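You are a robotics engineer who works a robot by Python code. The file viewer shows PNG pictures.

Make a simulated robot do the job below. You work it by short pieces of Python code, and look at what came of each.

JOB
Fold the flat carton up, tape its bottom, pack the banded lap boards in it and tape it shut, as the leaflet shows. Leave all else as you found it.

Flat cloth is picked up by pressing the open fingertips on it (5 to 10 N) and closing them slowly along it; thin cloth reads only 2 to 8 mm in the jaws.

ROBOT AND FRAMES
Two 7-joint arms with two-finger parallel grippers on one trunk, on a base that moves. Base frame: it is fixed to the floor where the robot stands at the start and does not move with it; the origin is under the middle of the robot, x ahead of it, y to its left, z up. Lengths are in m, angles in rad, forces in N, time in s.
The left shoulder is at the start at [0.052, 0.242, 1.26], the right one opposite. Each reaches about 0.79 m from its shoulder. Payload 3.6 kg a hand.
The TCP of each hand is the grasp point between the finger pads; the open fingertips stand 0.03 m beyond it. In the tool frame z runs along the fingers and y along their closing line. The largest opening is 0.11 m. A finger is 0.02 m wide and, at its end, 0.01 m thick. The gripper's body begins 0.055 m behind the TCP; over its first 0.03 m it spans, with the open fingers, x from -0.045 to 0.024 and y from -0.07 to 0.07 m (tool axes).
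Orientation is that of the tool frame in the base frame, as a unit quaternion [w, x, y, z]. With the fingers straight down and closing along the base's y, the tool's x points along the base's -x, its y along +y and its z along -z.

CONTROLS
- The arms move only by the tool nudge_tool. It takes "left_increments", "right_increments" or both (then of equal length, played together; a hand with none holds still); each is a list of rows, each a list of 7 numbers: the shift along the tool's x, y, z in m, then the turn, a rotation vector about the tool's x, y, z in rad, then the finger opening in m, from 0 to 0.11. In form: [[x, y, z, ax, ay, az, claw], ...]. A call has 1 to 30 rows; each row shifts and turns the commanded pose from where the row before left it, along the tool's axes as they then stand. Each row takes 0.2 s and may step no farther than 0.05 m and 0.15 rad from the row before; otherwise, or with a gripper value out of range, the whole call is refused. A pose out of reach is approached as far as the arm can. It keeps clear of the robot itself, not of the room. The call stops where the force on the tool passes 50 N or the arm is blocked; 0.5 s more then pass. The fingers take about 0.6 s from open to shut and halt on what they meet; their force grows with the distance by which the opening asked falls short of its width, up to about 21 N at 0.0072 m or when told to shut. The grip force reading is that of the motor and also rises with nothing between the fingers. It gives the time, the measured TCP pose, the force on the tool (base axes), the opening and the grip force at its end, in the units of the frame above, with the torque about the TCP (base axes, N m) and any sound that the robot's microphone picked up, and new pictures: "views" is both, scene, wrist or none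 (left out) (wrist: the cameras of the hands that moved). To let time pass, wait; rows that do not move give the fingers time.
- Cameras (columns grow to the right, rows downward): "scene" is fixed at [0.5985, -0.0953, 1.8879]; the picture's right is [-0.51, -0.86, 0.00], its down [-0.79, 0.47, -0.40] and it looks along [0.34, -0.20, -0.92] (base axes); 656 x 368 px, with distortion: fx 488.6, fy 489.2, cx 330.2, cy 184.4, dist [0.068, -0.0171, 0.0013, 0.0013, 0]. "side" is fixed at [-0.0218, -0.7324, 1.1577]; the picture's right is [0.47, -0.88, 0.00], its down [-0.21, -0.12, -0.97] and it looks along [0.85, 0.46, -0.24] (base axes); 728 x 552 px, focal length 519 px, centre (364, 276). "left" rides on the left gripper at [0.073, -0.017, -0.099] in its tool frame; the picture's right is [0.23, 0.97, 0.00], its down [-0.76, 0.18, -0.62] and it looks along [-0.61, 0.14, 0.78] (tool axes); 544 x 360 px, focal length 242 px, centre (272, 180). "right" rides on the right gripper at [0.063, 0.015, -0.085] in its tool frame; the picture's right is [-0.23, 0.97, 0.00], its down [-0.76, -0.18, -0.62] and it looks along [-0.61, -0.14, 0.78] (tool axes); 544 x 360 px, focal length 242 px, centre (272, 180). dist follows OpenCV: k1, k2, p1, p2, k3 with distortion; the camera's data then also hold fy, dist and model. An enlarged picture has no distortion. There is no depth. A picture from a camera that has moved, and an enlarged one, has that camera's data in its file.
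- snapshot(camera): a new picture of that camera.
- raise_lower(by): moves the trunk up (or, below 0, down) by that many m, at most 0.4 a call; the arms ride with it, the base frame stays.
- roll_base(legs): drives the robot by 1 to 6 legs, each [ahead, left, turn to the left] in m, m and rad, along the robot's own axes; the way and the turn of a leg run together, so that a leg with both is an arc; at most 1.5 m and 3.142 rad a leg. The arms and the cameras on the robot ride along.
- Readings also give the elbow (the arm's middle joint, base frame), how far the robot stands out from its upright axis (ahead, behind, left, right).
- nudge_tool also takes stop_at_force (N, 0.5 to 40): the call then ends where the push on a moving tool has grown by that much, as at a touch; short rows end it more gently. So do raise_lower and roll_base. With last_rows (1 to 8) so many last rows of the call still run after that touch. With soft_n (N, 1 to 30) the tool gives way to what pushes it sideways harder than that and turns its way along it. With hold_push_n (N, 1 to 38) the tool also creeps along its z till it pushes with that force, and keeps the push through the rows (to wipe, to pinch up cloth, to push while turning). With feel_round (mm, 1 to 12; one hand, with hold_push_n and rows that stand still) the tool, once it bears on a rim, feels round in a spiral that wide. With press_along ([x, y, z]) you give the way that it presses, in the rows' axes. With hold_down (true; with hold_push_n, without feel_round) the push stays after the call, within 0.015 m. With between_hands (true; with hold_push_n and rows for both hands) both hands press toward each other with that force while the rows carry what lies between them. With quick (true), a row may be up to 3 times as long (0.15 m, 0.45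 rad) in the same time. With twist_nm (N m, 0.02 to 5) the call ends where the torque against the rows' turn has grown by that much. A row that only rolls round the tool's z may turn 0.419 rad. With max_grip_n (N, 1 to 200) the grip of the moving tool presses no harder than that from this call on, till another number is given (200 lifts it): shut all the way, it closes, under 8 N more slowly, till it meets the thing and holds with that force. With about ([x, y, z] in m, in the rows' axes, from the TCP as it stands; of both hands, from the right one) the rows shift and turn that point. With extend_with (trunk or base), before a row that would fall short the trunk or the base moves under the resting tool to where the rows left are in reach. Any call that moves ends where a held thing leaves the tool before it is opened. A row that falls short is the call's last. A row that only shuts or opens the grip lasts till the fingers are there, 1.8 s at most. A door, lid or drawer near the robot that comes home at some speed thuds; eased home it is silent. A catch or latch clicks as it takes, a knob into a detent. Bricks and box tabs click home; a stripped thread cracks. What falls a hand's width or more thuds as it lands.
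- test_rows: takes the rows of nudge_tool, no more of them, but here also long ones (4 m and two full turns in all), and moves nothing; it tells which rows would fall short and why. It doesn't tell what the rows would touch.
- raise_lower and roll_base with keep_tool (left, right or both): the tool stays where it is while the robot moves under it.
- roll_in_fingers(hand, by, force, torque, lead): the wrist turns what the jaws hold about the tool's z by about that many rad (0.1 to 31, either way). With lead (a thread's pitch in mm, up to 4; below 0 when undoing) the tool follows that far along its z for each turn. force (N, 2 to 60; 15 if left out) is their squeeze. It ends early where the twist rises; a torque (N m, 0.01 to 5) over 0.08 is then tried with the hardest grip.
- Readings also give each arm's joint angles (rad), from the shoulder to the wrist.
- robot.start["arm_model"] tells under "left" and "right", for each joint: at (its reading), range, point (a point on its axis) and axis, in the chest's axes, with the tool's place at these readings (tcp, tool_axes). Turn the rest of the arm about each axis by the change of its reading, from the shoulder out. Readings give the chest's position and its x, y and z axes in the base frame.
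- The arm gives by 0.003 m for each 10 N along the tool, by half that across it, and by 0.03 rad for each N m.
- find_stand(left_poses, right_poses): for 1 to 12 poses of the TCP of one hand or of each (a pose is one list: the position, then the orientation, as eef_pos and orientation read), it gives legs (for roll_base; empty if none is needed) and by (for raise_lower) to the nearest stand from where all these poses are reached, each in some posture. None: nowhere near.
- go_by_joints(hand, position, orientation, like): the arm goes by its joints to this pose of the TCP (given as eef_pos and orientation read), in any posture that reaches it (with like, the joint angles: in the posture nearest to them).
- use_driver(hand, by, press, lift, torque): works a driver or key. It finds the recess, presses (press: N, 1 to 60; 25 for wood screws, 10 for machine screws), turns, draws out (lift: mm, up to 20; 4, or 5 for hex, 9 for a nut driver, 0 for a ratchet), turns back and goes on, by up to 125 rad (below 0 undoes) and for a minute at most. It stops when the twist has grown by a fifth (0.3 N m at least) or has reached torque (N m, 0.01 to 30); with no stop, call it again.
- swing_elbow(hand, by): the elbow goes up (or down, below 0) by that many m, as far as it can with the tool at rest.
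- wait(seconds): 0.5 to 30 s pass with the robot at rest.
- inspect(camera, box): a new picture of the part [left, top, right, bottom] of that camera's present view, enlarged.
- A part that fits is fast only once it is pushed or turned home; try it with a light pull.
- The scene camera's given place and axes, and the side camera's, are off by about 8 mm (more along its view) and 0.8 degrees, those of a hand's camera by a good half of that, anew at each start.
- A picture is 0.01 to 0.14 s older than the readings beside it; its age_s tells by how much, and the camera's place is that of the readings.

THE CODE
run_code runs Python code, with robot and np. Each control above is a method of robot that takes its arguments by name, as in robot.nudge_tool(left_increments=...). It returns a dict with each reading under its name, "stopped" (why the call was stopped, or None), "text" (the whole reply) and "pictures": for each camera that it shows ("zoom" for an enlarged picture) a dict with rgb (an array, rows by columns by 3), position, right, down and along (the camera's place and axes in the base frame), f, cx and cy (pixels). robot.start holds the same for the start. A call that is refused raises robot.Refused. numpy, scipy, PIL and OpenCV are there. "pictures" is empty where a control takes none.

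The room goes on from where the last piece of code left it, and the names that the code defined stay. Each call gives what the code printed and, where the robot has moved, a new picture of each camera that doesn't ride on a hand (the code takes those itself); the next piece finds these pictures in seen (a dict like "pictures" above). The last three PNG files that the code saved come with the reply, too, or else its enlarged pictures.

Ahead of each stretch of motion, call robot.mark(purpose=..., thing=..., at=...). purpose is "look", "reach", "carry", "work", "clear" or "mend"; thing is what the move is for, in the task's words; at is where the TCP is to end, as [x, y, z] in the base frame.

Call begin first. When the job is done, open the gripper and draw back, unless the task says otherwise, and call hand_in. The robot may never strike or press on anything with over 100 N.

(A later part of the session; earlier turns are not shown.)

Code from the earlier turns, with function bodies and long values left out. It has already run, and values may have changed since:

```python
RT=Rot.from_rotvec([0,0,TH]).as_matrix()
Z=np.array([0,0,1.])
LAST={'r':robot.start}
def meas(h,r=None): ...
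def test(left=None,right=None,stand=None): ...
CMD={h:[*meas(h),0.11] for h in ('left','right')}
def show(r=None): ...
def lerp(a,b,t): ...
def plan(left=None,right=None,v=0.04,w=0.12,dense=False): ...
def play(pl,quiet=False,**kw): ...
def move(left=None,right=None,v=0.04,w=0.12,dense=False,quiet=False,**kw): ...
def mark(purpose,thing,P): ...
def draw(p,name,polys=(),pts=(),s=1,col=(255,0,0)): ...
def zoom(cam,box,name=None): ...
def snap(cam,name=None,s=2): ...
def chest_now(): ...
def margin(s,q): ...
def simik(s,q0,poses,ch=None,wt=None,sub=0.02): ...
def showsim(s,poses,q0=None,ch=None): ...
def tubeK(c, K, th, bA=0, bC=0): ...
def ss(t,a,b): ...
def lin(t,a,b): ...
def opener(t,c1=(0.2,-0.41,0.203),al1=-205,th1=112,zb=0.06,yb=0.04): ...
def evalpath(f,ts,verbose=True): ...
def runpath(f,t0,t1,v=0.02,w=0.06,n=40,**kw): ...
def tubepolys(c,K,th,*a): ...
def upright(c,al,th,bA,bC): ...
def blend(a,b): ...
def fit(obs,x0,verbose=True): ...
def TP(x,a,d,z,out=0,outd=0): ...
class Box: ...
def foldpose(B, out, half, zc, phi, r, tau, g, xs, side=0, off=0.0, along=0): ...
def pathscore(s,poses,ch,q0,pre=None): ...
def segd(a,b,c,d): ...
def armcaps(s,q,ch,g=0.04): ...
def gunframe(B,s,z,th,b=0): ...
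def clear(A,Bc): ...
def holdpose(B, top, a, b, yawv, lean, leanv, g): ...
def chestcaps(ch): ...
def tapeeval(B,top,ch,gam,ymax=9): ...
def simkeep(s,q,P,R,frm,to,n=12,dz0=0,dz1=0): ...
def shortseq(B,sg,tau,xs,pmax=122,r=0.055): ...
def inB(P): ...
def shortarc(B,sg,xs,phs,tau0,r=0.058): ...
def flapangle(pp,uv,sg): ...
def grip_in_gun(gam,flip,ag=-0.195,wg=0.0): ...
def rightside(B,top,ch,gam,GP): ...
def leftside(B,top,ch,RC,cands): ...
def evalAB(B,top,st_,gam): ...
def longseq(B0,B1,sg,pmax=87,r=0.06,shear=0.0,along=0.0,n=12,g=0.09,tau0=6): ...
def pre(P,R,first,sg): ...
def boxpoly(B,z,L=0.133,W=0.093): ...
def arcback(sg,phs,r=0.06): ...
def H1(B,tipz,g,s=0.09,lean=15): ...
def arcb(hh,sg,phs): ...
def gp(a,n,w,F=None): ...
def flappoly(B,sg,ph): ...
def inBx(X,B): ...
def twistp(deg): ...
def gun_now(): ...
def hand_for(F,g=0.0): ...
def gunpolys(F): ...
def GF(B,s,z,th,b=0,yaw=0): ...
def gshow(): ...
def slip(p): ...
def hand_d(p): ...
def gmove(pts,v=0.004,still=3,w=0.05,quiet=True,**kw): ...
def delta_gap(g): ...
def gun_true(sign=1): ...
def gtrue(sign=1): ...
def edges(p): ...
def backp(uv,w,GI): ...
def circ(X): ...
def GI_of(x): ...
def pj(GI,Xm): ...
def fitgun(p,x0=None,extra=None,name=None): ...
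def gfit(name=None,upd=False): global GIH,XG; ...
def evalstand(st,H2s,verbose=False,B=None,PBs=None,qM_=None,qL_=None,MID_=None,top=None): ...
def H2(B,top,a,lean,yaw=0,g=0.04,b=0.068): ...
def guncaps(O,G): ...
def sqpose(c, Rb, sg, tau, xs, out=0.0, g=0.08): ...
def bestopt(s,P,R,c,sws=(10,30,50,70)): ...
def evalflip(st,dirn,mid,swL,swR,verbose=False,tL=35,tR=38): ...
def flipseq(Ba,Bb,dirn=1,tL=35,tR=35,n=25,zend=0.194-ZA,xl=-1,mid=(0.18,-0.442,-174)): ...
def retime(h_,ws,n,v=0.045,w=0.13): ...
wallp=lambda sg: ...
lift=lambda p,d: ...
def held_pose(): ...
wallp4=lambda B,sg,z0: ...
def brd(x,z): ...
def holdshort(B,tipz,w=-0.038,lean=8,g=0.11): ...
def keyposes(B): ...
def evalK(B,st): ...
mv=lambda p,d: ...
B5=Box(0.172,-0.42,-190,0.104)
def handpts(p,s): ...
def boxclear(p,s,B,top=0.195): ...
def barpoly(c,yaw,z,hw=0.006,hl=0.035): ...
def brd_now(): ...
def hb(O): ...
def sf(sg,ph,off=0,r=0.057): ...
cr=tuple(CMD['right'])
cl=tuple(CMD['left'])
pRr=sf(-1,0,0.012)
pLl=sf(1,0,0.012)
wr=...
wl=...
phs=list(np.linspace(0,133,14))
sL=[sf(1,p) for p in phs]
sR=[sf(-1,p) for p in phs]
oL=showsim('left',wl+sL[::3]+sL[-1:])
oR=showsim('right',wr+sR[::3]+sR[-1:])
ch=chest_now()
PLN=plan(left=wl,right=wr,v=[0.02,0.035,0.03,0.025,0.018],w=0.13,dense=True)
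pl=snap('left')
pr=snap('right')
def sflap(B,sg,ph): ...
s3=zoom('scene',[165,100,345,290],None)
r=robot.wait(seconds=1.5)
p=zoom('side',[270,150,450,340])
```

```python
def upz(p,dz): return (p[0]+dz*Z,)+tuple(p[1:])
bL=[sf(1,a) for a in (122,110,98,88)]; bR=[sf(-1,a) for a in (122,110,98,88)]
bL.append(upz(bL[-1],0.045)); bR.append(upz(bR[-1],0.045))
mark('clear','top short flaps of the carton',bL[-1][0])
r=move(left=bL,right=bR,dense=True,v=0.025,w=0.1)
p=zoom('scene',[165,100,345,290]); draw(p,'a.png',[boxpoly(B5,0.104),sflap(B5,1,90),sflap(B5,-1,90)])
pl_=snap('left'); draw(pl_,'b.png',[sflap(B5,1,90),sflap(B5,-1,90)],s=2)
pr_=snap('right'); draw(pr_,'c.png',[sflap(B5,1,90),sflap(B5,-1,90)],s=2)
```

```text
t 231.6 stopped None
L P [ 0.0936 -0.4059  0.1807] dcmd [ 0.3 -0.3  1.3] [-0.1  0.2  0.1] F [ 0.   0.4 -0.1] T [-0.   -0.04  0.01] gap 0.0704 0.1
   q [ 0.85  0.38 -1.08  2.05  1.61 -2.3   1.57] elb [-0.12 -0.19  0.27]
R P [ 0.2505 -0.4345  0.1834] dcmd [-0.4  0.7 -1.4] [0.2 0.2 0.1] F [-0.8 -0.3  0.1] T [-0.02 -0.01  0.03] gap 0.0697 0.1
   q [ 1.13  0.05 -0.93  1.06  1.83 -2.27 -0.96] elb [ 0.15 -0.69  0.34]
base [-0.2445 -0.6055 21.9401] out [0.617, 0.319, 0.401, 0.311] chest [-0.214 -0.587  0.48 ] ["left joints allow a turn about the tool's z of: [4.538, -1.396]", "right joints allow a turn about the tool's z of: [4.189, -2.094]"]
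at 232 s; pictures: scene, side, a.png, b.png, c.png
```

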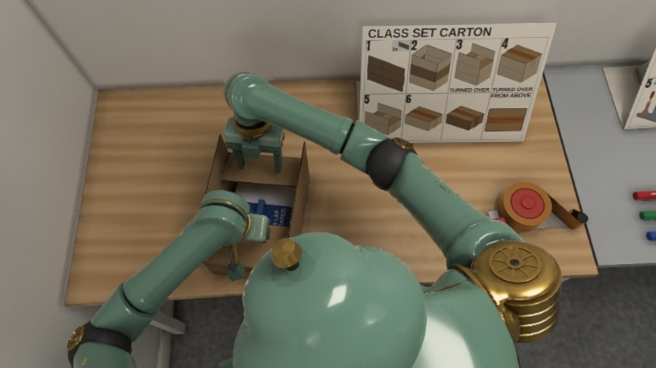

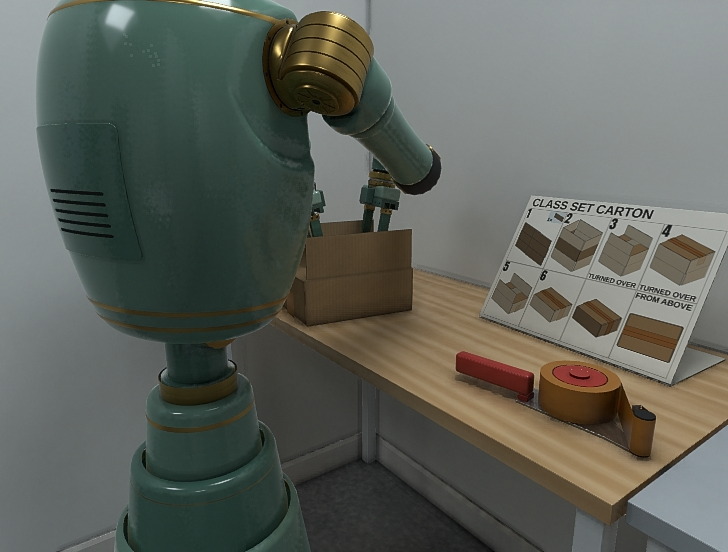

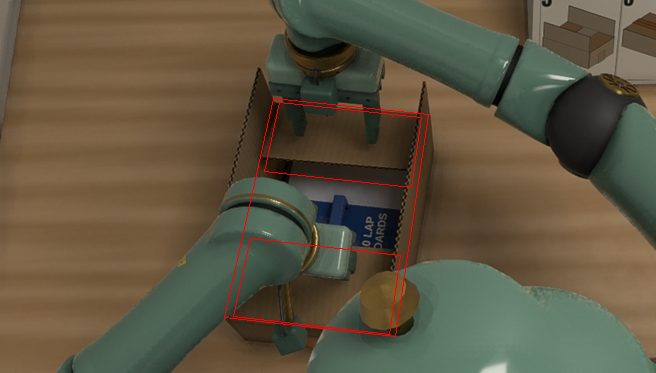

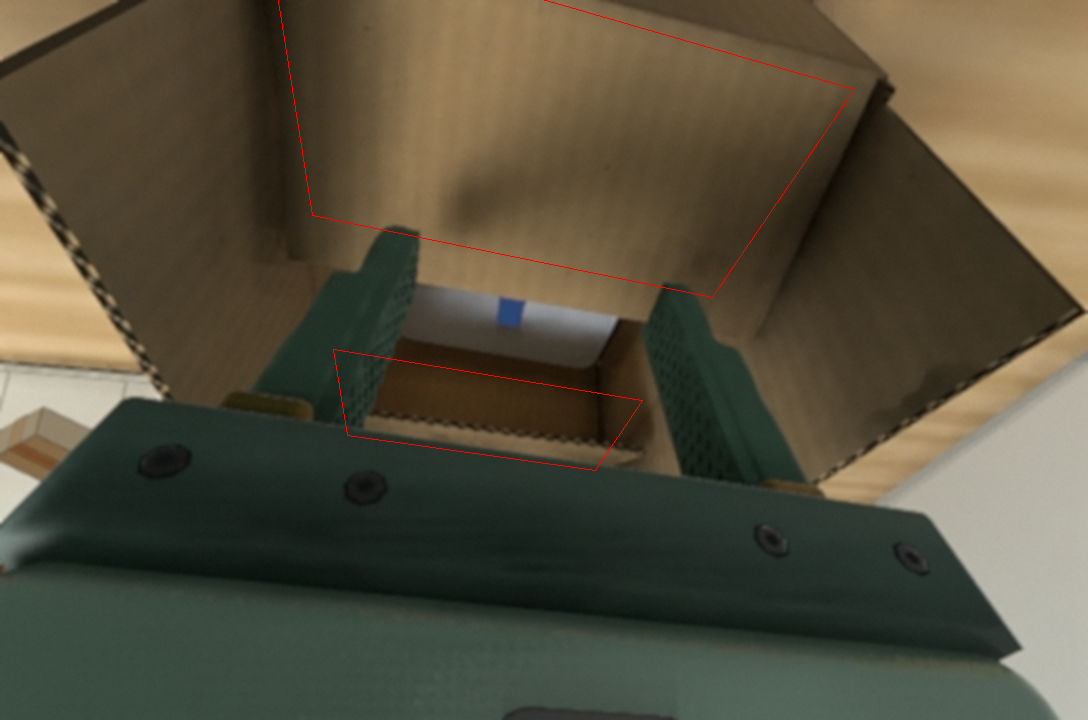

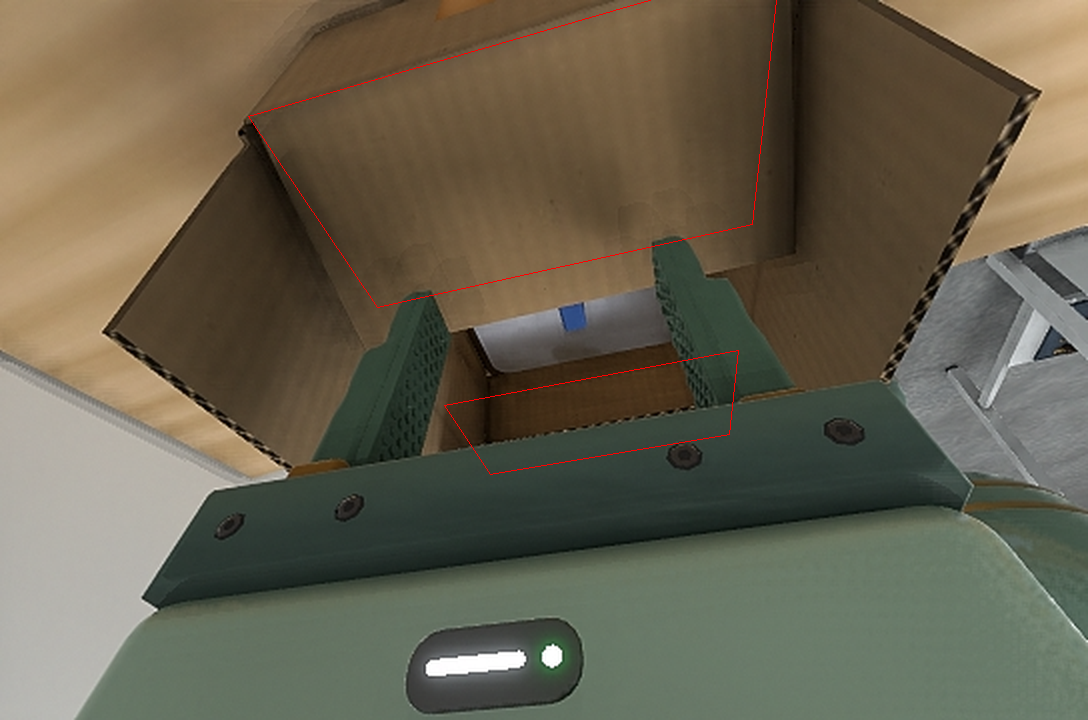

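```python
def sflap2(B,sg,ph,W=0.088):
    p=np.radians(ph); s1_=sg*(0.13-0.089*np.sin(p)); z1=B.zs+0.089*np.cos(p); return [B.P(sg*0.13,W,B.zs),B.P(s1_,W,z1),B.P(s1_,-W,z1),B.P(sg*0.13,-W,B.zs)]
pols=[sflap2(B5,sg,a) for sg in (1,-1) for a in (80,70)]
draw(p,'a.png',pols,s=2); draw(pl_,'b.png',pols,s=2); draw(pr_,'c.png',pols,s=2)
```

```text
at 232 s; pictures: a.png, b.png, c.png
```

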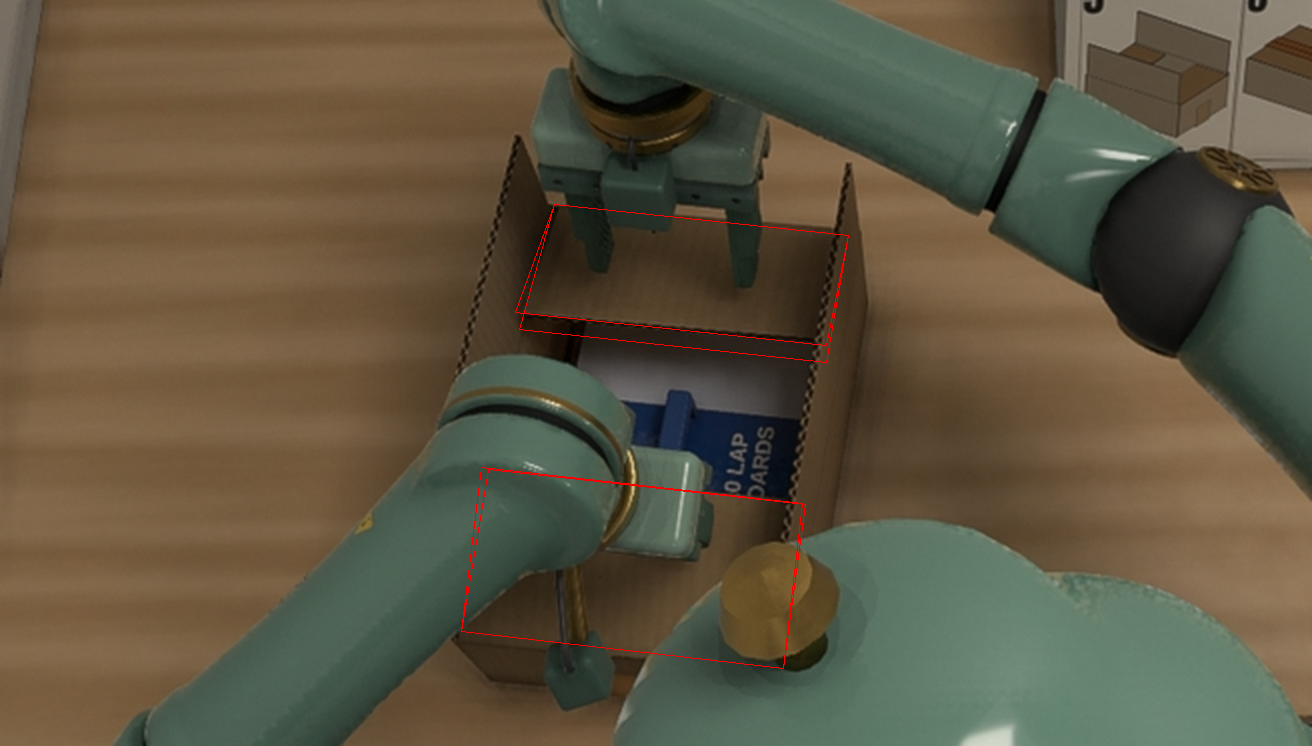

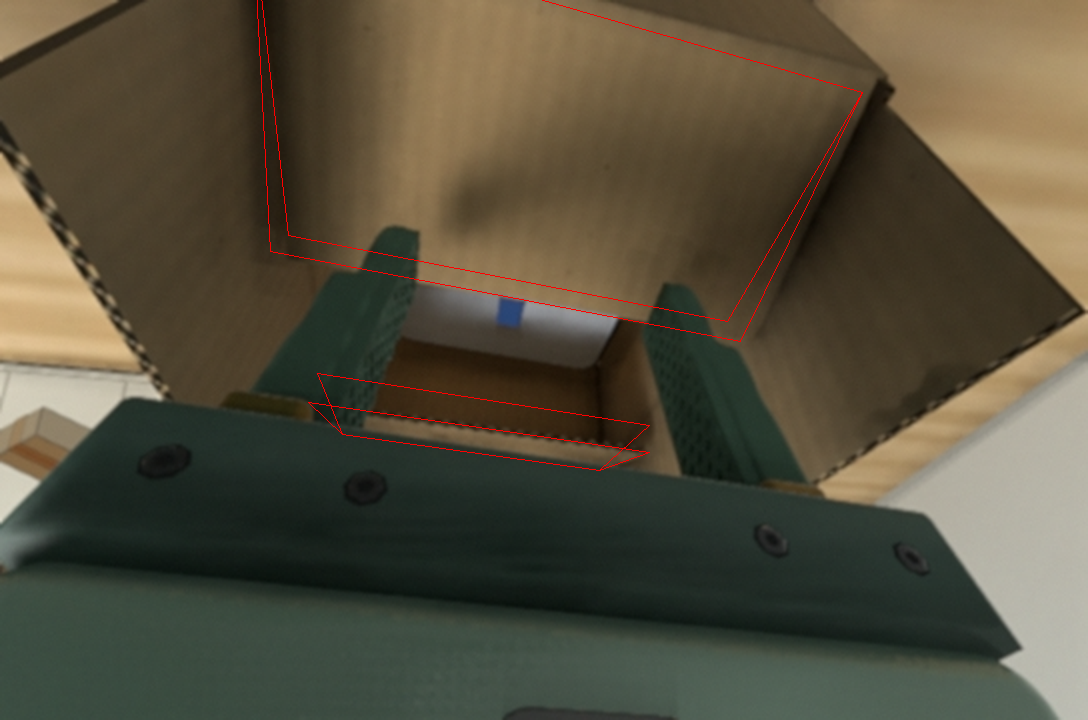

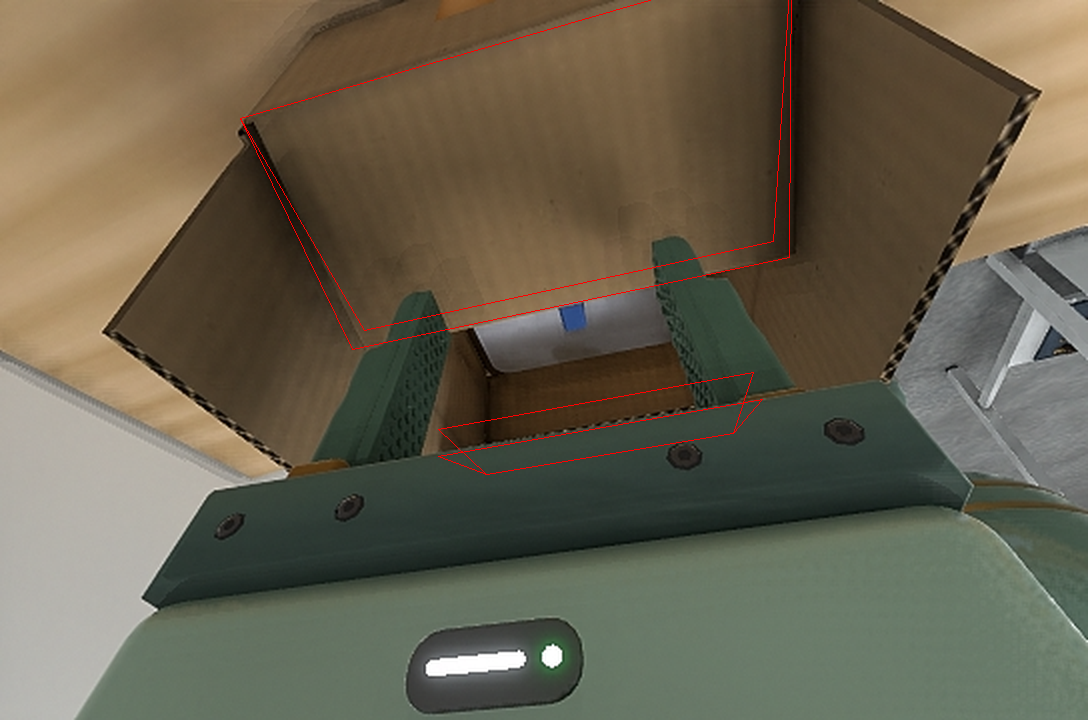

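```python
def lf(sg,ph,off=0,r=0.062,g=0.09,B=None):
    B=B or B5
    return foldpose(B,sg*B.w,0.09,B.zl,ph,r,np.interp(ph,[0,80],[6,25]),g,1,off=off)
def pairsim(L,R_,label=True):
    c=chest_now()
    oL=simik('left',LAST['r']['left_joint angles'],L); oR=simik('right',LAST['r']['right_joint angles'],R_)
    for a,b,l,r_ in zip(oL,oR,L,R_):
        A=armcaps('left',a[0],c,l[2]); C=armcaps('right',b[0],c,r_[2])
        cl=clear(A,C)
        print('L',np.round(l[0],3),np.round(a[0],2),'m%.2f e%.3f ely %.2f'%(margin('left',a[0]),a[3],max(a[1][1],a[2][1])),'| R',np.round(r_[0],3),np.round(b[0],2),'m%.2f e%.3f'%(margin('right',b[0]),b[3]),'cl %.3f %s'%cl,'ch %.3f %.3f'%(clear(A[1:],chestcaps(c))[0],clear(C[1:],chestcaps(c))[0]))
    return oL,oR
L0=tuple(CMD['left']); R0=tuple(CMD['right'])
Lp=lf(1,0,off=0.012); Rh=holdshort(B5,0.142)
print(inBx(Lp[0],B5),inBx(Rh[0],B5),inBx(L0[0],B5),inBx(R0[0],B5))
def at_(p,s,w,z): return (B5.P(s,w,z),)+tuple(p[1:])
wL=[at_(lerp(L0,Lp,0.2),0.078,0.012,0.225),at_(lerp(L0,Lp,0.45),0.06,0.06,0.243),at_(lerp(L0,Lp,0.8),0.025,0.11,0.243),at_(Lp,0.0,0.121,0.228),Lp]
wR=[at_(lerp(R0,Rh,0.2),-0.072,-0.008,0.186),at_(lerp(R0,Rh,0.45),-0.052,-0.02,0.187),at_(lerp(R0,Rh,0.8),-0.02,-0.035,0.184),Rh,holdshort(B5,0.125)]
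pl1=plan(left=wL,right=wR,v=0.035,w=0.13,dense=True)
o=pairsim(pl1['left'],pl1['right'])
for l,r_ in zip(pl1['left'],pl1['right']):
    print([np.round(inBx(X,B5),3).tolist() for X,_ in handpts(l,'left')[:4]][::3], [np.round(inBx(X,B5),3).tolist() for X,_ in handpts(r_,'right')[:5]][::2], round(max(abs(inBx(X,B5)[1]) for X,_ in handpts(r_,'right')[:4]),3))
```

```text
[0.     0.1181 0.1958] [ 0.     -0.0422  0.1731] [ 0.0793 -0.      0.182 ] [-0.0793  0.      0.182 ]
L [ 0.095 -0.402  0.199] [ 0.9   0.39 -1.06  2.06  1.71 -2.33  1.49] m0.45 e0.000 ely -0.18 | R [ 0.247 -0.436  0.184] [ 1.12  0.08 -0.94  1.12  1.83 -2.25 -0.82] m0.48 e0.000 cl 0.083 wr-wr ch 0.121 0.188
L [ 0.096 -0.397  0.215] [ 0.94  0.4  -1.04  2.07  1.79 -2.35  1.39] m0.45 e0.000 ely -0.18 | R [ 0.243 -0.439  0.185] [ 1.11  0.1  -0.95  1.18  1.83 -2.23 -0.69] m0.51 e0.000 cl 0.079 wr-wr ch 0.128 0.192
L [ 0.1   -0.389  0.227] [ 0.96  0.41 -1.01  2.05  1.86 -2.37  1.27] m0.46 e0.000 ely -0.17 | R [ 0.239 -0.441  0.186] [ 1.1   0.13 -0.96  1.24  1.83 -2.21 -0.55] m0.53 e0.000 cl 0.075 wr-wr ch 0.139 0.196
L [ 0.108 -0.376  0.233] [ 0.97  0.42 -0.97  2.01  1.91 -2.38  1.11] m0.48 e0.000 ely -0.17 | R [ 0.232 -0.444  0.186] [ 1.08  0.16 -0.98  1.31  1.83 -2.19 -0.4 ] m0.56 e0.000 cl 0.072 wr-wr ch 0.157 0.199
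L [ 0.116 -0.362  0.238] [ 0.97  0.43 -0.92  1.97  1.95 -2.41  0.95] m0.45 e0.000 ely -0.17 | R [ 0.225 -0.447  0.187] [ 1.07  0.19 -0.99  1.38  1.82 -2.17 -0.26] m0.59 e0.000 cl 0.074 wr-wr ch 0.175 0.203
L [ 0.125 -0.349  0.243] [ 0.98  0.42 -0.89  1.92  1.99 -2.44  0.8 ] m0.42 e0.000 ely -0.17 | R [ 0.219 -0.449  0.187] [ 1.06  0.21 -1.01  1.44  1.81 -2.15 -0.12] m0.61 e0.000 cl 0.079 wr-wr ch 0.193 0.205
L [ 0.134 -0.34   0.243] [ 0.98  0.41 -0.85  1.86  2.01 -2.47  0.65] m0.39 e0.000 ely -0.17 | R [ 0.211 -0.451  0.186] [ 1.05  0.23 -1.03  1.49  1.79 -2.14  0.03] m0.63 e0.000 cl 0.080 wr-wr ch 0.210 0.205
L [ 0.144 -0.33   0.243] [ 0.98  0.39 -0.82  1.79  2.03 -2.51  0.5 ] m0.35 e0.000 ely -0.17 | R [ 0.204 -0.453  0.186] [ 1.04  0.25 -1.05  1.55  1.77 -2.12  0.18] m0.65 e0.000 cl 0.080 wr-wr ch 0.219 0.204
L [ 0.153 -0.321  0.243] [ 0.99  0.37 -0.79  1.73  2.05 -2.55  0.36] m0.31 e0.000 ely -0.18 | R [ 0.196 -0.455  0.185] [ 1.04  0.27 -1.07  1.6   1.75 -2.11  0.33] m0.67 e0.000 cl 0.081 wr-wr ch 0.224 0.201
L [ 0.163 -0.311  0.243] [ 1.    0.34 -0.77  1.66  2.07 -2.6   0.22] m0.26 e0.000 ely -0.18 | R [ 0.189 -0.457  0.184] [ 1.04  0.28 -1.09  1.64  1.73 -2.1   0.48] m0.68 e0.000 cl 0.084 hand-wr ch 0.226 0.197
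L [ 0.173 -0.306  0.24 ] [ 1.    0.3  -0.74  1.58  2.07 -2.64  0.08] m0.22 e0.000 ely -0.19 | R [ 0.181 -0.459  0.182] [ 1.03  0.29 -1.11  1.68  1.71 -2.09  0.63] m0.69 e0.000 cl 0.084 hand-wr ch 0.222 0.192
L [ 0.183 -0.303  0.234] [ 1.    0.25 -0.7   1.51  2.04 -2.69 -0.06] m0.17 e0.000 ely -0.20 | R [ 0.173 -0.46   0.177] [ 1.02  0.29 -1.14  1.72  1.68 -2.09  0.78] m0.69 e0.000 cl 0.083 hand-wr ch 0.213 0.180
L [ 0.193 -0.301  0.228] [ 1.    0.2  -0.67  1.43  2.01 -2.73 -0.2 ] m0.13 e0.000 ely -0.22 | R [ 0.165 -0.462  0.173] [ 1.02  0.3  -1.16  1.75  1.66 -2.09  0.94] m0.70 e0.000 cl 0.085 hand-wr ch 0.204 0.170
L [ 0.193 -0.304  0.196] [ 0.9   0.13 -0.56  1.4   1.82 -2.72 -0.32] m0.14 e0.000 ely -0.24 | R [ 0.165 -0.462  0.156] [ 0.98  0.29 -1.16  1.73  1.6  -2.06  0.89] m0.69 e0.000 cl 0.085 hand-wr ch 0.180 0.170
[[0.069, -0.043, 0.171], [0.077, 0.051, 0.167]] [[-0.066, 0.045, 0.156], [-0.086, 0.042, 0.152], [-0.153, -0.027, 0.254]] 0.05
[[0.074, -0.039, 0.187], [0.071, 0.056, 0.184]] [[-0.07, 0.044, 0.157], [-0.089, 0.039, 0.153], [-0.146, -0.039, 0.256]] 0.054
[[0.078, -0.031, 0.199], [0.063, 0.064, 0.197]] [[-0.072, 0.042, 0.158], [-0.091, 0.035, 0.154], [-0.137, -0.05, 0.258]] 0.058
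[[0.079, -0.016, 0.204], [0.052, 0.078, 0.202]] [[-0.073, 0.039, 0.158], [-0.091, 0.03, 0.154], [-0.126, -0.062, 0.258]] 0.061
[[0.08, -0.001, 0.209], [0.041, 0.091, 0.208]] [[-0.074, 0.035, 0.158], [-0.091, 0.024, 0.155], [-0.113, -0.072, 0.259]] 0.063
[[0.08, 0.015, 0.214], [0.029, 0.103, 0.213]] [[-0.075, 0.03, 0.158], [-0.09, 0.017, 0.155], [-0.099, -0.082, 0.26]] 0.064
[[0.079, 0.029, 0.214], [0.017, 0.11, 0.213]] [[-0.076, 0.024, 0.158], [-0.088, 0.009, 0.154], [-0.084, -0.09, 0.26]] 0.065
[[0.077, 0.043, 0.214], [0.004, 0.118, 0.213]] [[-0.075, 0.017, 0.157], [-0.087, 0.001, 0.154], [-0.069, -0.098, 0.259]] 0.064
[[0.075, 0.058, 0.214], [-0.008, 0.124, 0.213]] [[-0.075, 0.01, 0.156], [-0.084, -0.008, 0.153], [-0.052, -0.104, 0.259]] 0.062
[[0.072, 0.074, 0.214], [-0.019, 0.13, 0.213]] [[-0.074, 0.001, 0.156], [-0.081, -0.017, 0.152], [-0.036, -0.109, 0.259]] 0.06
[[0.068, 0.087, 0.21], [-0.031, 0.132, 0.209]] [[-0.072, -0.008, 0.153], [-0.077, -0.027, 0.15], [-0.019, -0.113, 0.256]] 0.057
[[0.062, 0.097, 0.205], [-0.044, 0.13, 0.203]] [[-0.069, -0.018, 0.149], [-0.071, -0.037, 0.146], [-0.002, -0.115, 0.252]] 0.053
[[0.055, 0.108, 0.199], [-0.055, 0.128, 0.197]] [[-0.065, -0.028, 0.145], [-0.065, -0.048, 0.142], [0.015, -0.116, 0.248]] 0.048
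[[0.055, 0.105, 0.167], [-0.055, 0.125, 0.165]] [[-0.065, -0.028, 0.128], [-0.065, -0.048, 0.125], [0.015, -0.116, 0.232]] 0.048
at 232 s; pictures: none, as the robot has not moved
```

```python
wL=[at_(lerp(L0,Lp,0.15),0.078,0.012,0.228),at_(lerp(L0,Lp,0.45),0.06,0.062,0.243),at_(lerp(L0,Lp,0.8),0.025,0.113,0.243),at_(Lp,0.0,0.123,0.228),Lp,lf(1,0,off=0.005)]
wR=[at_(lerp(R0,Rh,0.15),-0.074,-0.006,0.186),at_(lerp(R0,Rh,0.45),-0.052,-0.02,0.187),at_(lerp(R0,Rh,0.8),-0.02,-0.035,0.184),Rh,holdshort(B5,0.114),holdshort(B5,0.100)]
pl1=plan(left=wL,right=wR,v=[0.035,0.035,0.035,0.035,0.02,0.012],w=0.13,dense=True)
fL=[lf(1,a) for a in np.linspace(0,88,12)]
oL=simik('left',LAST['r']['left_joint angles'],pl1['left']+fL)
print([round(margin('left',o[0]),2) for o in oL], max(o[3] for o in oL))
oR=simik('right',LAST['r']['right_joint angles'],pl1['right'])
c=chest_now(); print([round(clear(armcaps('left',o[0],c,0.09),armcaps('right',oR[-1][0],c,0.11))[0],3) for o in oL[-12:]], clear(armcaps('left',oL[-1][0],c,0.09),armcaps('right',oR[-1][0],c,0.11)))
t=test(left=pl1['left'][1::2]+[pl1['left'][-1]]+fL[1::2],right=pl1['right'][1::2]+[pl1['right'][-1]]*7)
if 'short' not in t.lower() or 'no row' in t.lower():
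    pass
```

```text
[np.float64(0.45), np.float64(0.44), np.float64(0.48), np.float64(0.46), np.float64(0.43), np.float64(0.4), np.float64(0.36), np.float64(0.32), np.float64(0.27), np.float64(0.22), np.float64(0.17), np.float64(0.12), np.float64(0.12), np.float64(0.13), np.float64(0.13), np.float64(0.13), np.float64(0.13), np.float64(0.14), np.float64(0.15), np.float64(0.16), np.float64(0.18), np.float64(0.19), np.float64(0.21), np.float64(0.24), np.float64(0.26), np.float64(0.29), np.float64(0.31)] 3.611698995606197e-11
[np.float64(0.071), np.float64(0.066), np.float64(0.061), np.float64(0.056), np.float64(0.051), np.float64(0.048), np.float64(0.046), np.float64(0.046), np.float64(0.047), np.float64(0.051), np.float64(0.051), np.float64(0.048)] (np.float64(0.048310055573212274), 'f1-f2')
every row is in reach
at 232 s; pictures: scene, side
```

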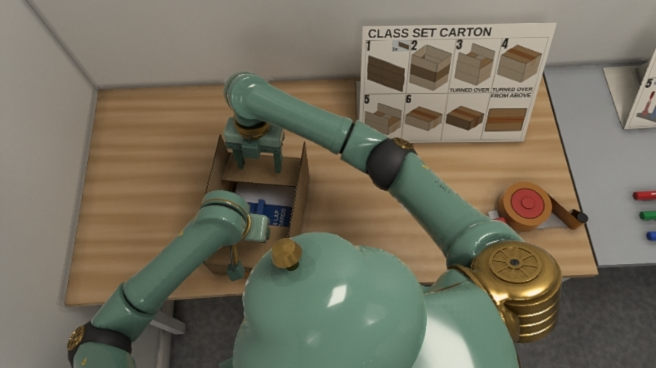

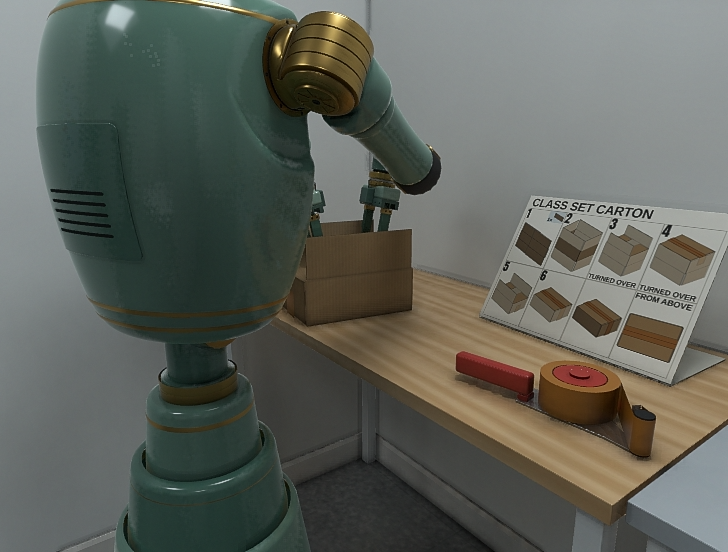

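```python
mark('reach','top flaps of the carton',pl1['left'][-1][0])
r=play(pl1)
pols=[boxpoly(B5,0.104),flappoly(B5,1,0),sflap2(B5,1,92),sflap2(B5,-1,92)]
p=zoom('scene',[165,100,345,290]); draw(p,'a.png',pols)
pl_=snap('left'); draw(pl_,'b.png',pols,s=2)
pr_=snap('right'); draw(pr_,'c.png',pols,s=2)
```

```text
t 234.9 stopped None
L P [ 0.1903 -0.3115  0.1963] dcmd [ 1.   0.9 -0.5] [ 0.1 -0.  -0.3] F [0.1 0.  0.5] T [ 0.04 -0.01 -0.02] gap 0.0893 0.1
   q [ 1.01  0.26 -0.82  1.42  1.84 -2.41 -0.4 ] elb [-0.07 -0.2   0.31]
R P [ 0.1645 -0.4615  0.1333] dcmd [ 0.2 -0.1 -2.2] [ 0.1 -0.5  0.1] F [ 0.5 -0.2  1.5] T [-0.   -0.02 -0.01] gap 0.1089 0.0
   q [ 0.94  0.29 -1.17  1.69  1.53 -2.    0.83] elb [ 0.14 -0.78  0.29]
base [-0.2445 -0.6055 21.9401] out [0.578, 0.319, 0.378, 0.372] chest [-0.213 -0.587  0.479] ["left joints allow a turn about the tool's z of: [2.618, -3.491]", "right joints allow a turn about the tool's z of: [2.094, -3.84]"]
at 235 s; pictures: scene, side, a.png, b.png, c.png
```

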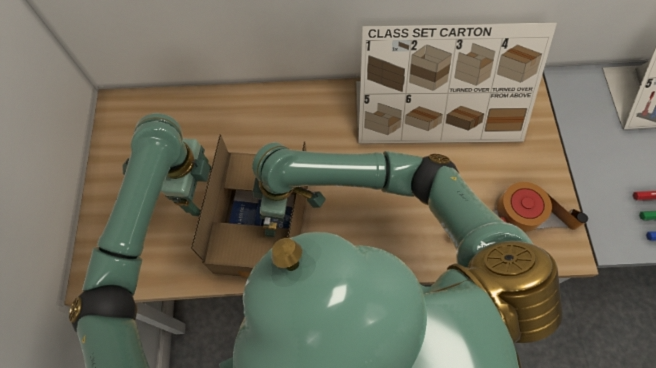

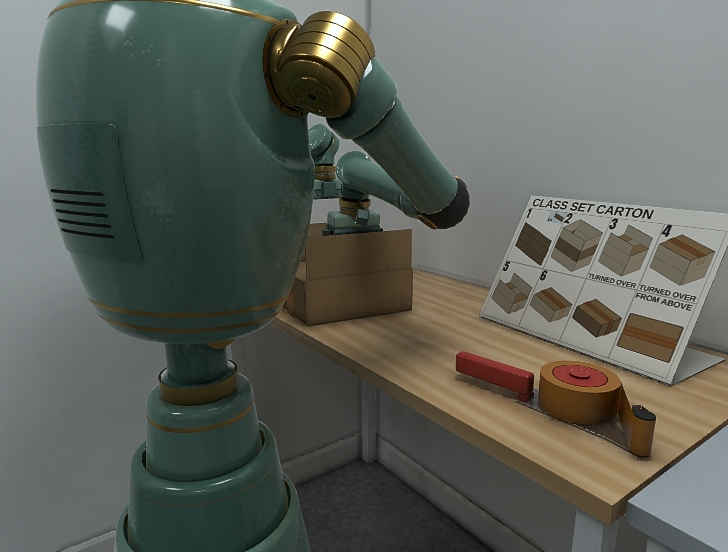

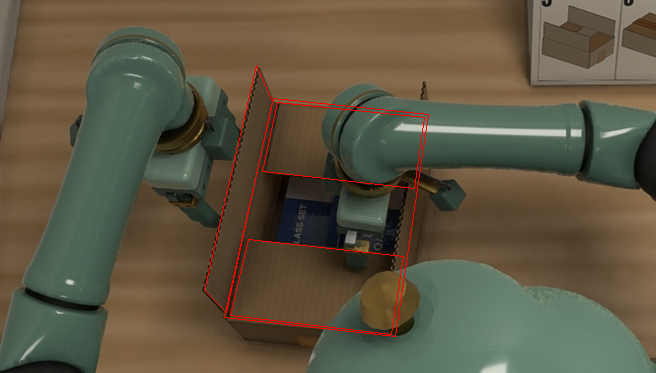

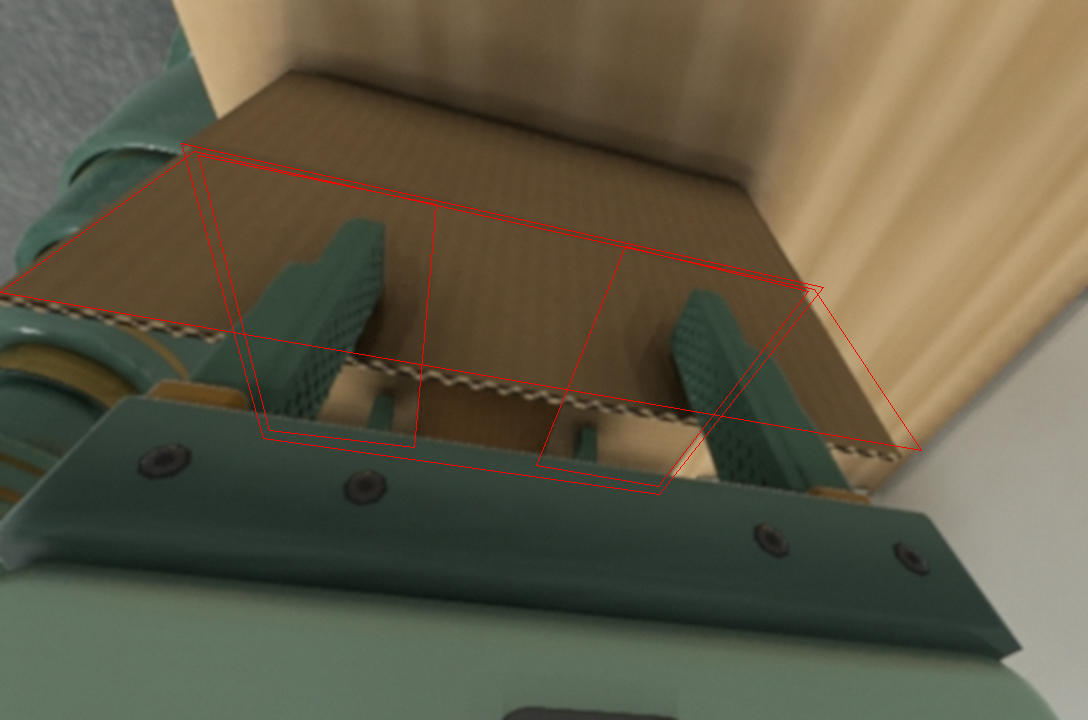

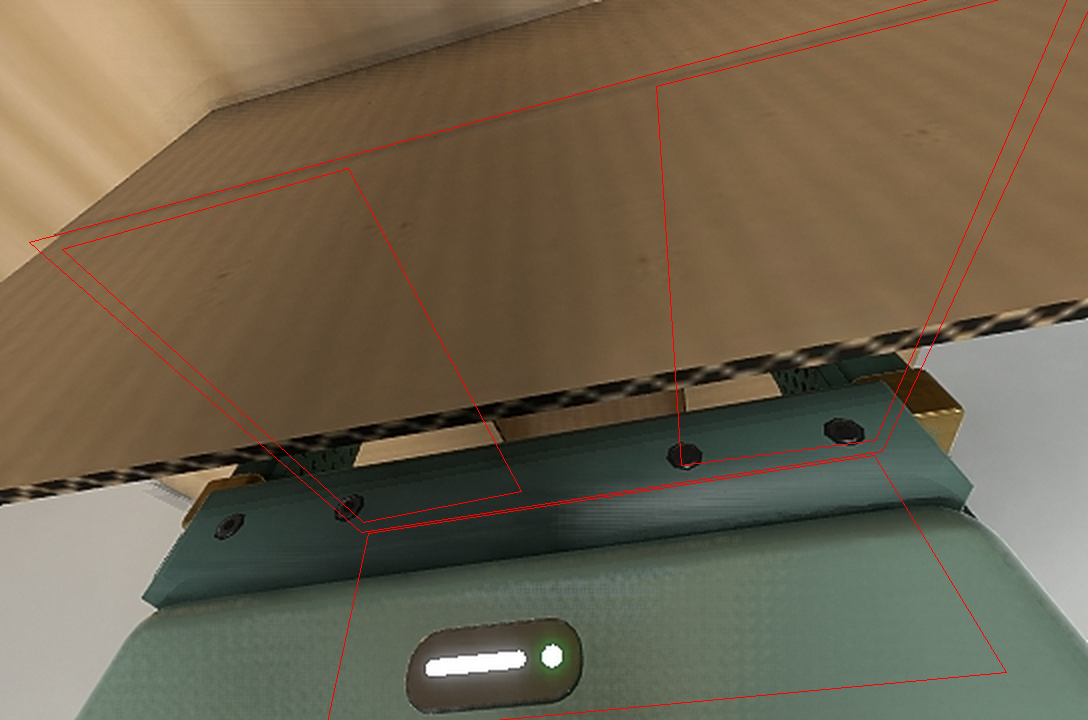

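```python
mark('work','left top long flap of the carton',fL[-1][0])
r=move(left=fL[:5],dense=True,v=0.012,w=0.1)
p=zoom('scene',[165,100,345,290]); draw(p,'a.png',[boxpoly(B5,0.104),flappoly(B5,1,32),flappoly(B5,-1,0)])
F=RT.T@r['left_force']
if np.linalg.norm(F)<6 and not r['stopped']: print('ok')
```

```text
t 236.1 stopped None
L P [ 0.1839 -0.3452  0.191 ] dcmd [ 0.8 -3.2  0. ] [-0.7 -0.1  0.1] F [0.7 4.8 0.8] T [ 0.13 -0.01 -0.02] gap 0.0893 0.0
   q [ 0.96  0.22 -0.79  1.42  1.88 -2.38 -0.39] elb [-0.07 -0.22  0.3 ]
R P [ 0.1644 -0.4613  0.1333] dcmd [ 0.3 -0.2 -2.2] [ 0.3 -0.3  0.2] F [-0.8 -2.1  2.2] T [-0.04  0.01 -0.02] gap 0.1088 0.2
   q [ 0.94  0.29 -1.17  1.68  1.53 -2.    0.83] elb [ 0.14 -0.78  0.28]
base [-0.2445 -0.6054 21.9401] out [0.57, 0.319, 0.365, 0.371] chest [-0.214 -0.587  0.48 ] ["left joints allow a turn about the tool's z of: [2.793, -3.665]"]
ok
at 236 s; pictures: scene, side, a.png
```

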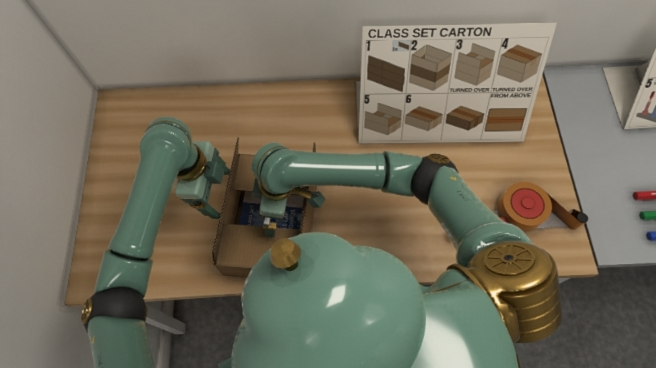

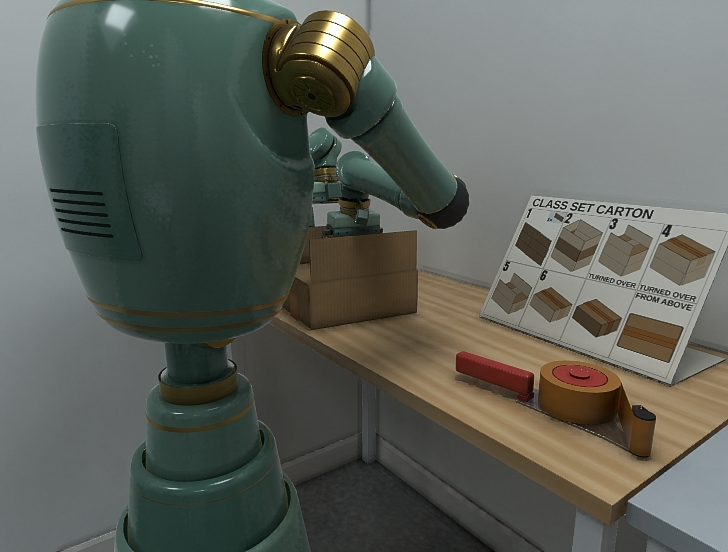

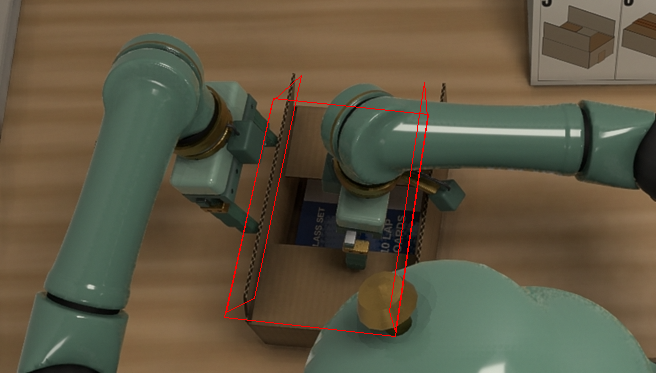

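```python
Bt=Box(0.172-0.174*0.02,-0.42-0.985*0.02,-190,0.104)
pols=[boxpoly(Bt,0.104),flappoly(Bt,1,13),flappoly(Bt,-1,0),sflap2(Bt,1,92),sflap2(Bt,-1,92)]
p=zoom('scene',[165,100,345,290]); draw(p,'a.png',pols,s=2)
pl_=snap('left'); draw(pl_,'b.png',[boxpoly(Bt,0.104),boxpoly(Bt,0.0),flappoly(Bt,1,13)],s=2)
ps_=zoom('side',[270,200,450,340]); draw(ps_,'c.png',[boxpoly(Bt,0.104),boxpoly(Bt,0.0),flappoly(Bt,-1,0)],s=1.5)
```

```text
at 236 s; pictures: a.png, b.png, c.png
```

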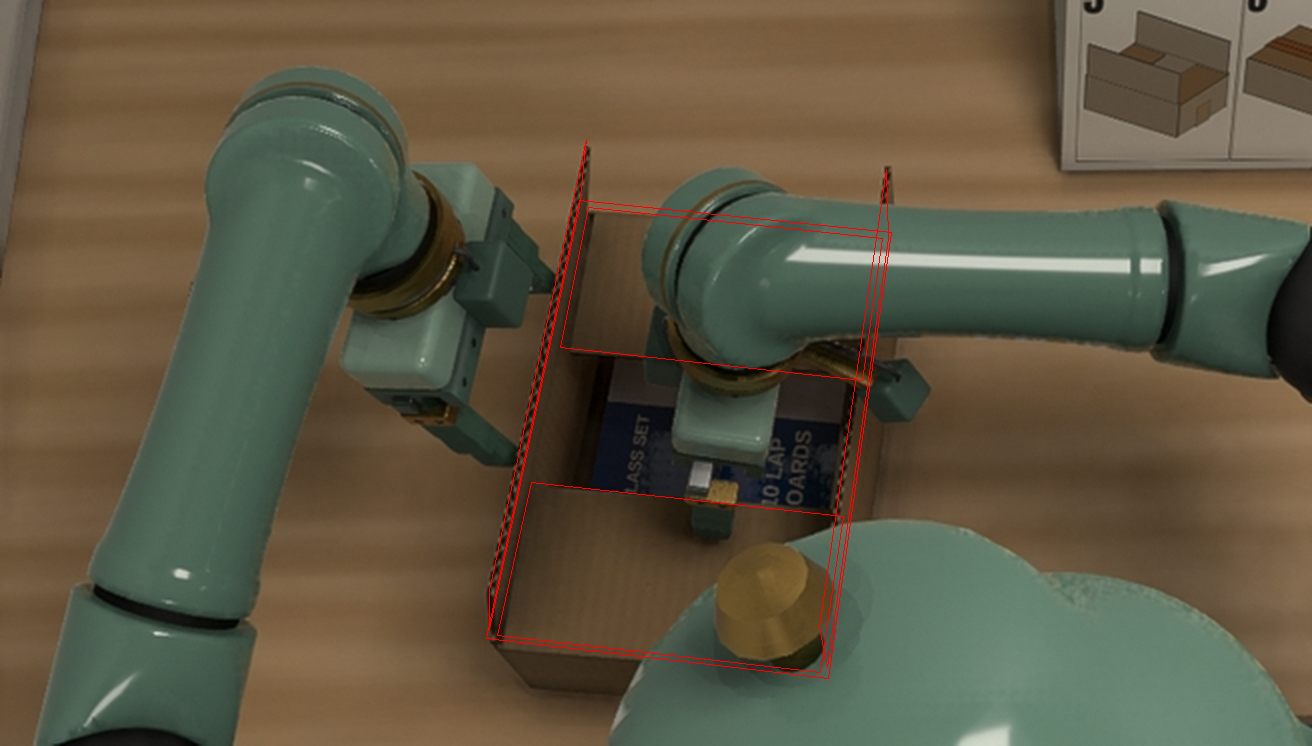

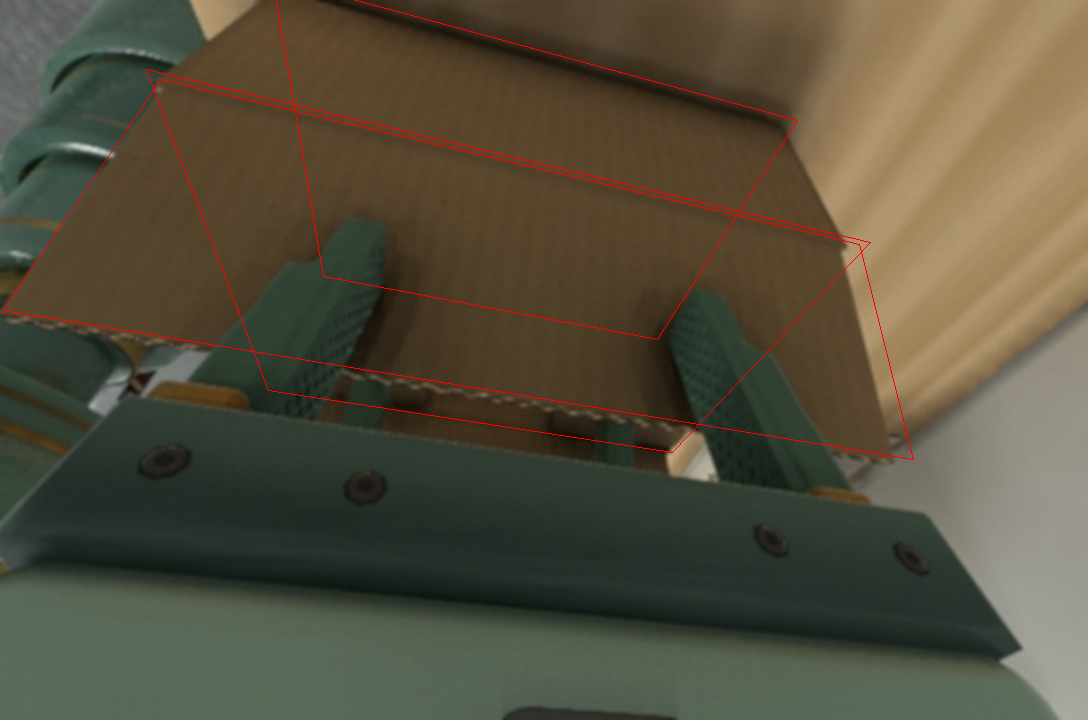

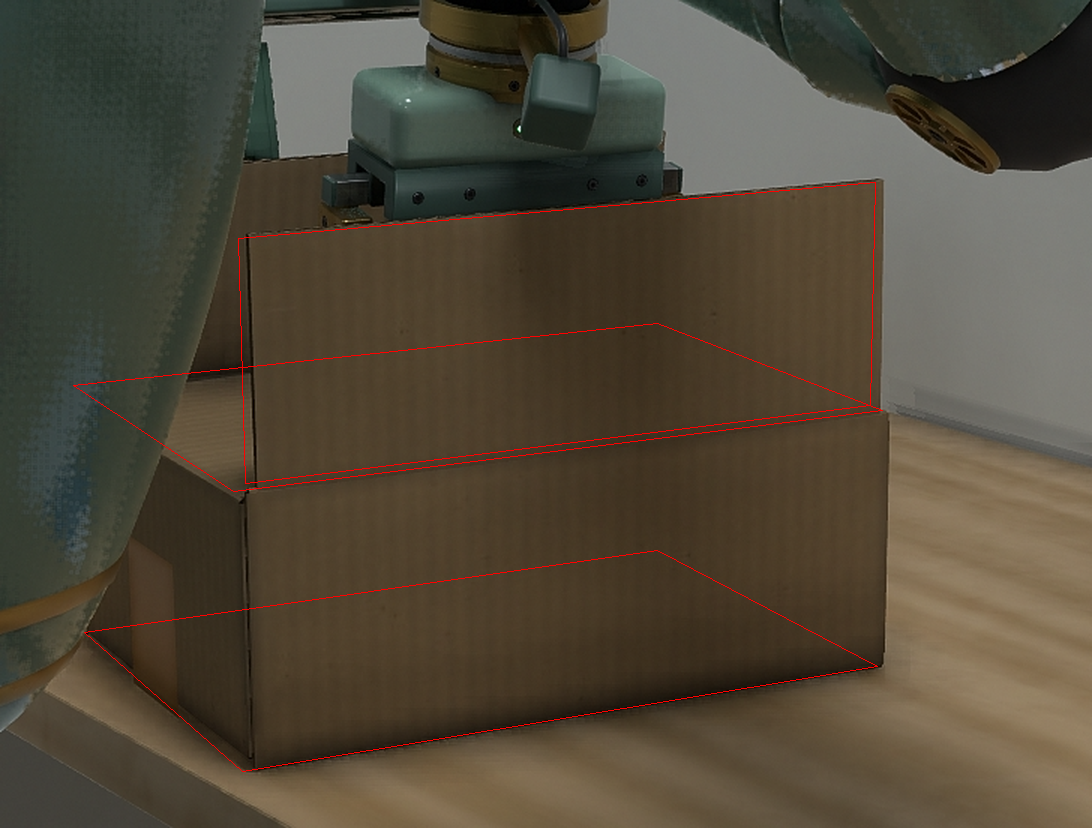

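```python
B6=Box(0.172-0.174*0.021,-0.42-0.985*0.021,-190,0.104); B6.zs=B5.zs
P,R=meas('left'); tip=P+R@[-0.01,0,0.03]; x=inBx(tip,B6); print(x, 'phi',np.degrees(np.arctan2(0.093-x[1],x[2]-0.104)),'r',np.hypot(0.093-x[1],x[2]-0.104),'tau',np.degrees(np.arccos(-R[2,2])))
def lf2(sg,ph,r,tau,B,g=0.09,off=0): return foldpose(B,sg*B.w,0.09,B.zl,ph,r,tau,g,1,off=off)
print(inBx(CMD['left'][0],B6))
seq=[(15.5,0.0565,14),(19,0.0545,15),(25,0.0535,16.5),(32,0.0525,18),(40,0.052,20),(48,0.0515,22)]
f1=[lf2(1,a,r_,t,B6) for a,r_,t in seq]
for q in f1: print(inBx(q[0],B6))
```

```text
[0.0014 0.0803 0.164 ] phi 11.951207992413018 r 0.06132935675514624 tau 12.896252150578558
[-0.      0.0937  0.191 ]
[-0.      0.0934  0.1907]
[-0.      0.0907  0.1882]
[-0.      0.0854  0.1857]
[-0.      0.0794  0.1821]
[0.     0.073  0.1772]
[-0.      0.0673  0.171 ]
at 236 s; pictures: none, as the robot has not moved
```

```python
seq=[(16,0.0575,14),(20,0.0562,15),(26,0.0556,16.5),(33,0.0552,18),(41,0.055,20),(49,0.055,21)]
f1=[lf2(1,a,rc-0.01*np.sin(np.radians(a+t)),t,B6) for a,rc,t in seq]
mark('mend','left top long flap of the carton',f1[-1][0])
r=move(left=f1[:4],v=0.012,w=0.1)
p=zoom('scene',[165,100,345,290]); draw(p,'a.png',[boxpoly(B6,0.104),flappoly(B6,1,31),flappoly(B6,-1,0)],s=2)
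```

```text
t 237.4 stopped None
L P [ 0.1828 -0.3586  0.1773] dcmd [-0.3 -2.   0.1] [-0.4  0.   0. ] F [0.8 5.3 1.2] T [ 0.12 -0.05  0.01] gap 0.0893 0.0
   q [ 0.92  0.2  -0.75  1.4   1.87 -2.33 -0.45] elb [-0.08 -0.23  0.29]
R P [ 0.1645 -0.4613  0.1333] dcmd [ 0.2 -0.2 -2.2] [ 0.2 -0.4  0.2] F [ 0.6 -1.8  2.1] T [-0.08 -0.    0.01] gap 0.1088 0.0
   q [ 0.94  0.29 -1.17  1.68  1.53 -2.    0.83] elb [ 0.14 -0.78  0.28]
base [-0.2445 -0.6055 21.9401] out [0.569, 0.319, 0.359, 0.371] chest [-0.214 -0.587  0.481] ["left joints allow a turn about the tool's z of: [2.618, -3.665]"]
at 237 s; pictures: scene, side, a.png
```

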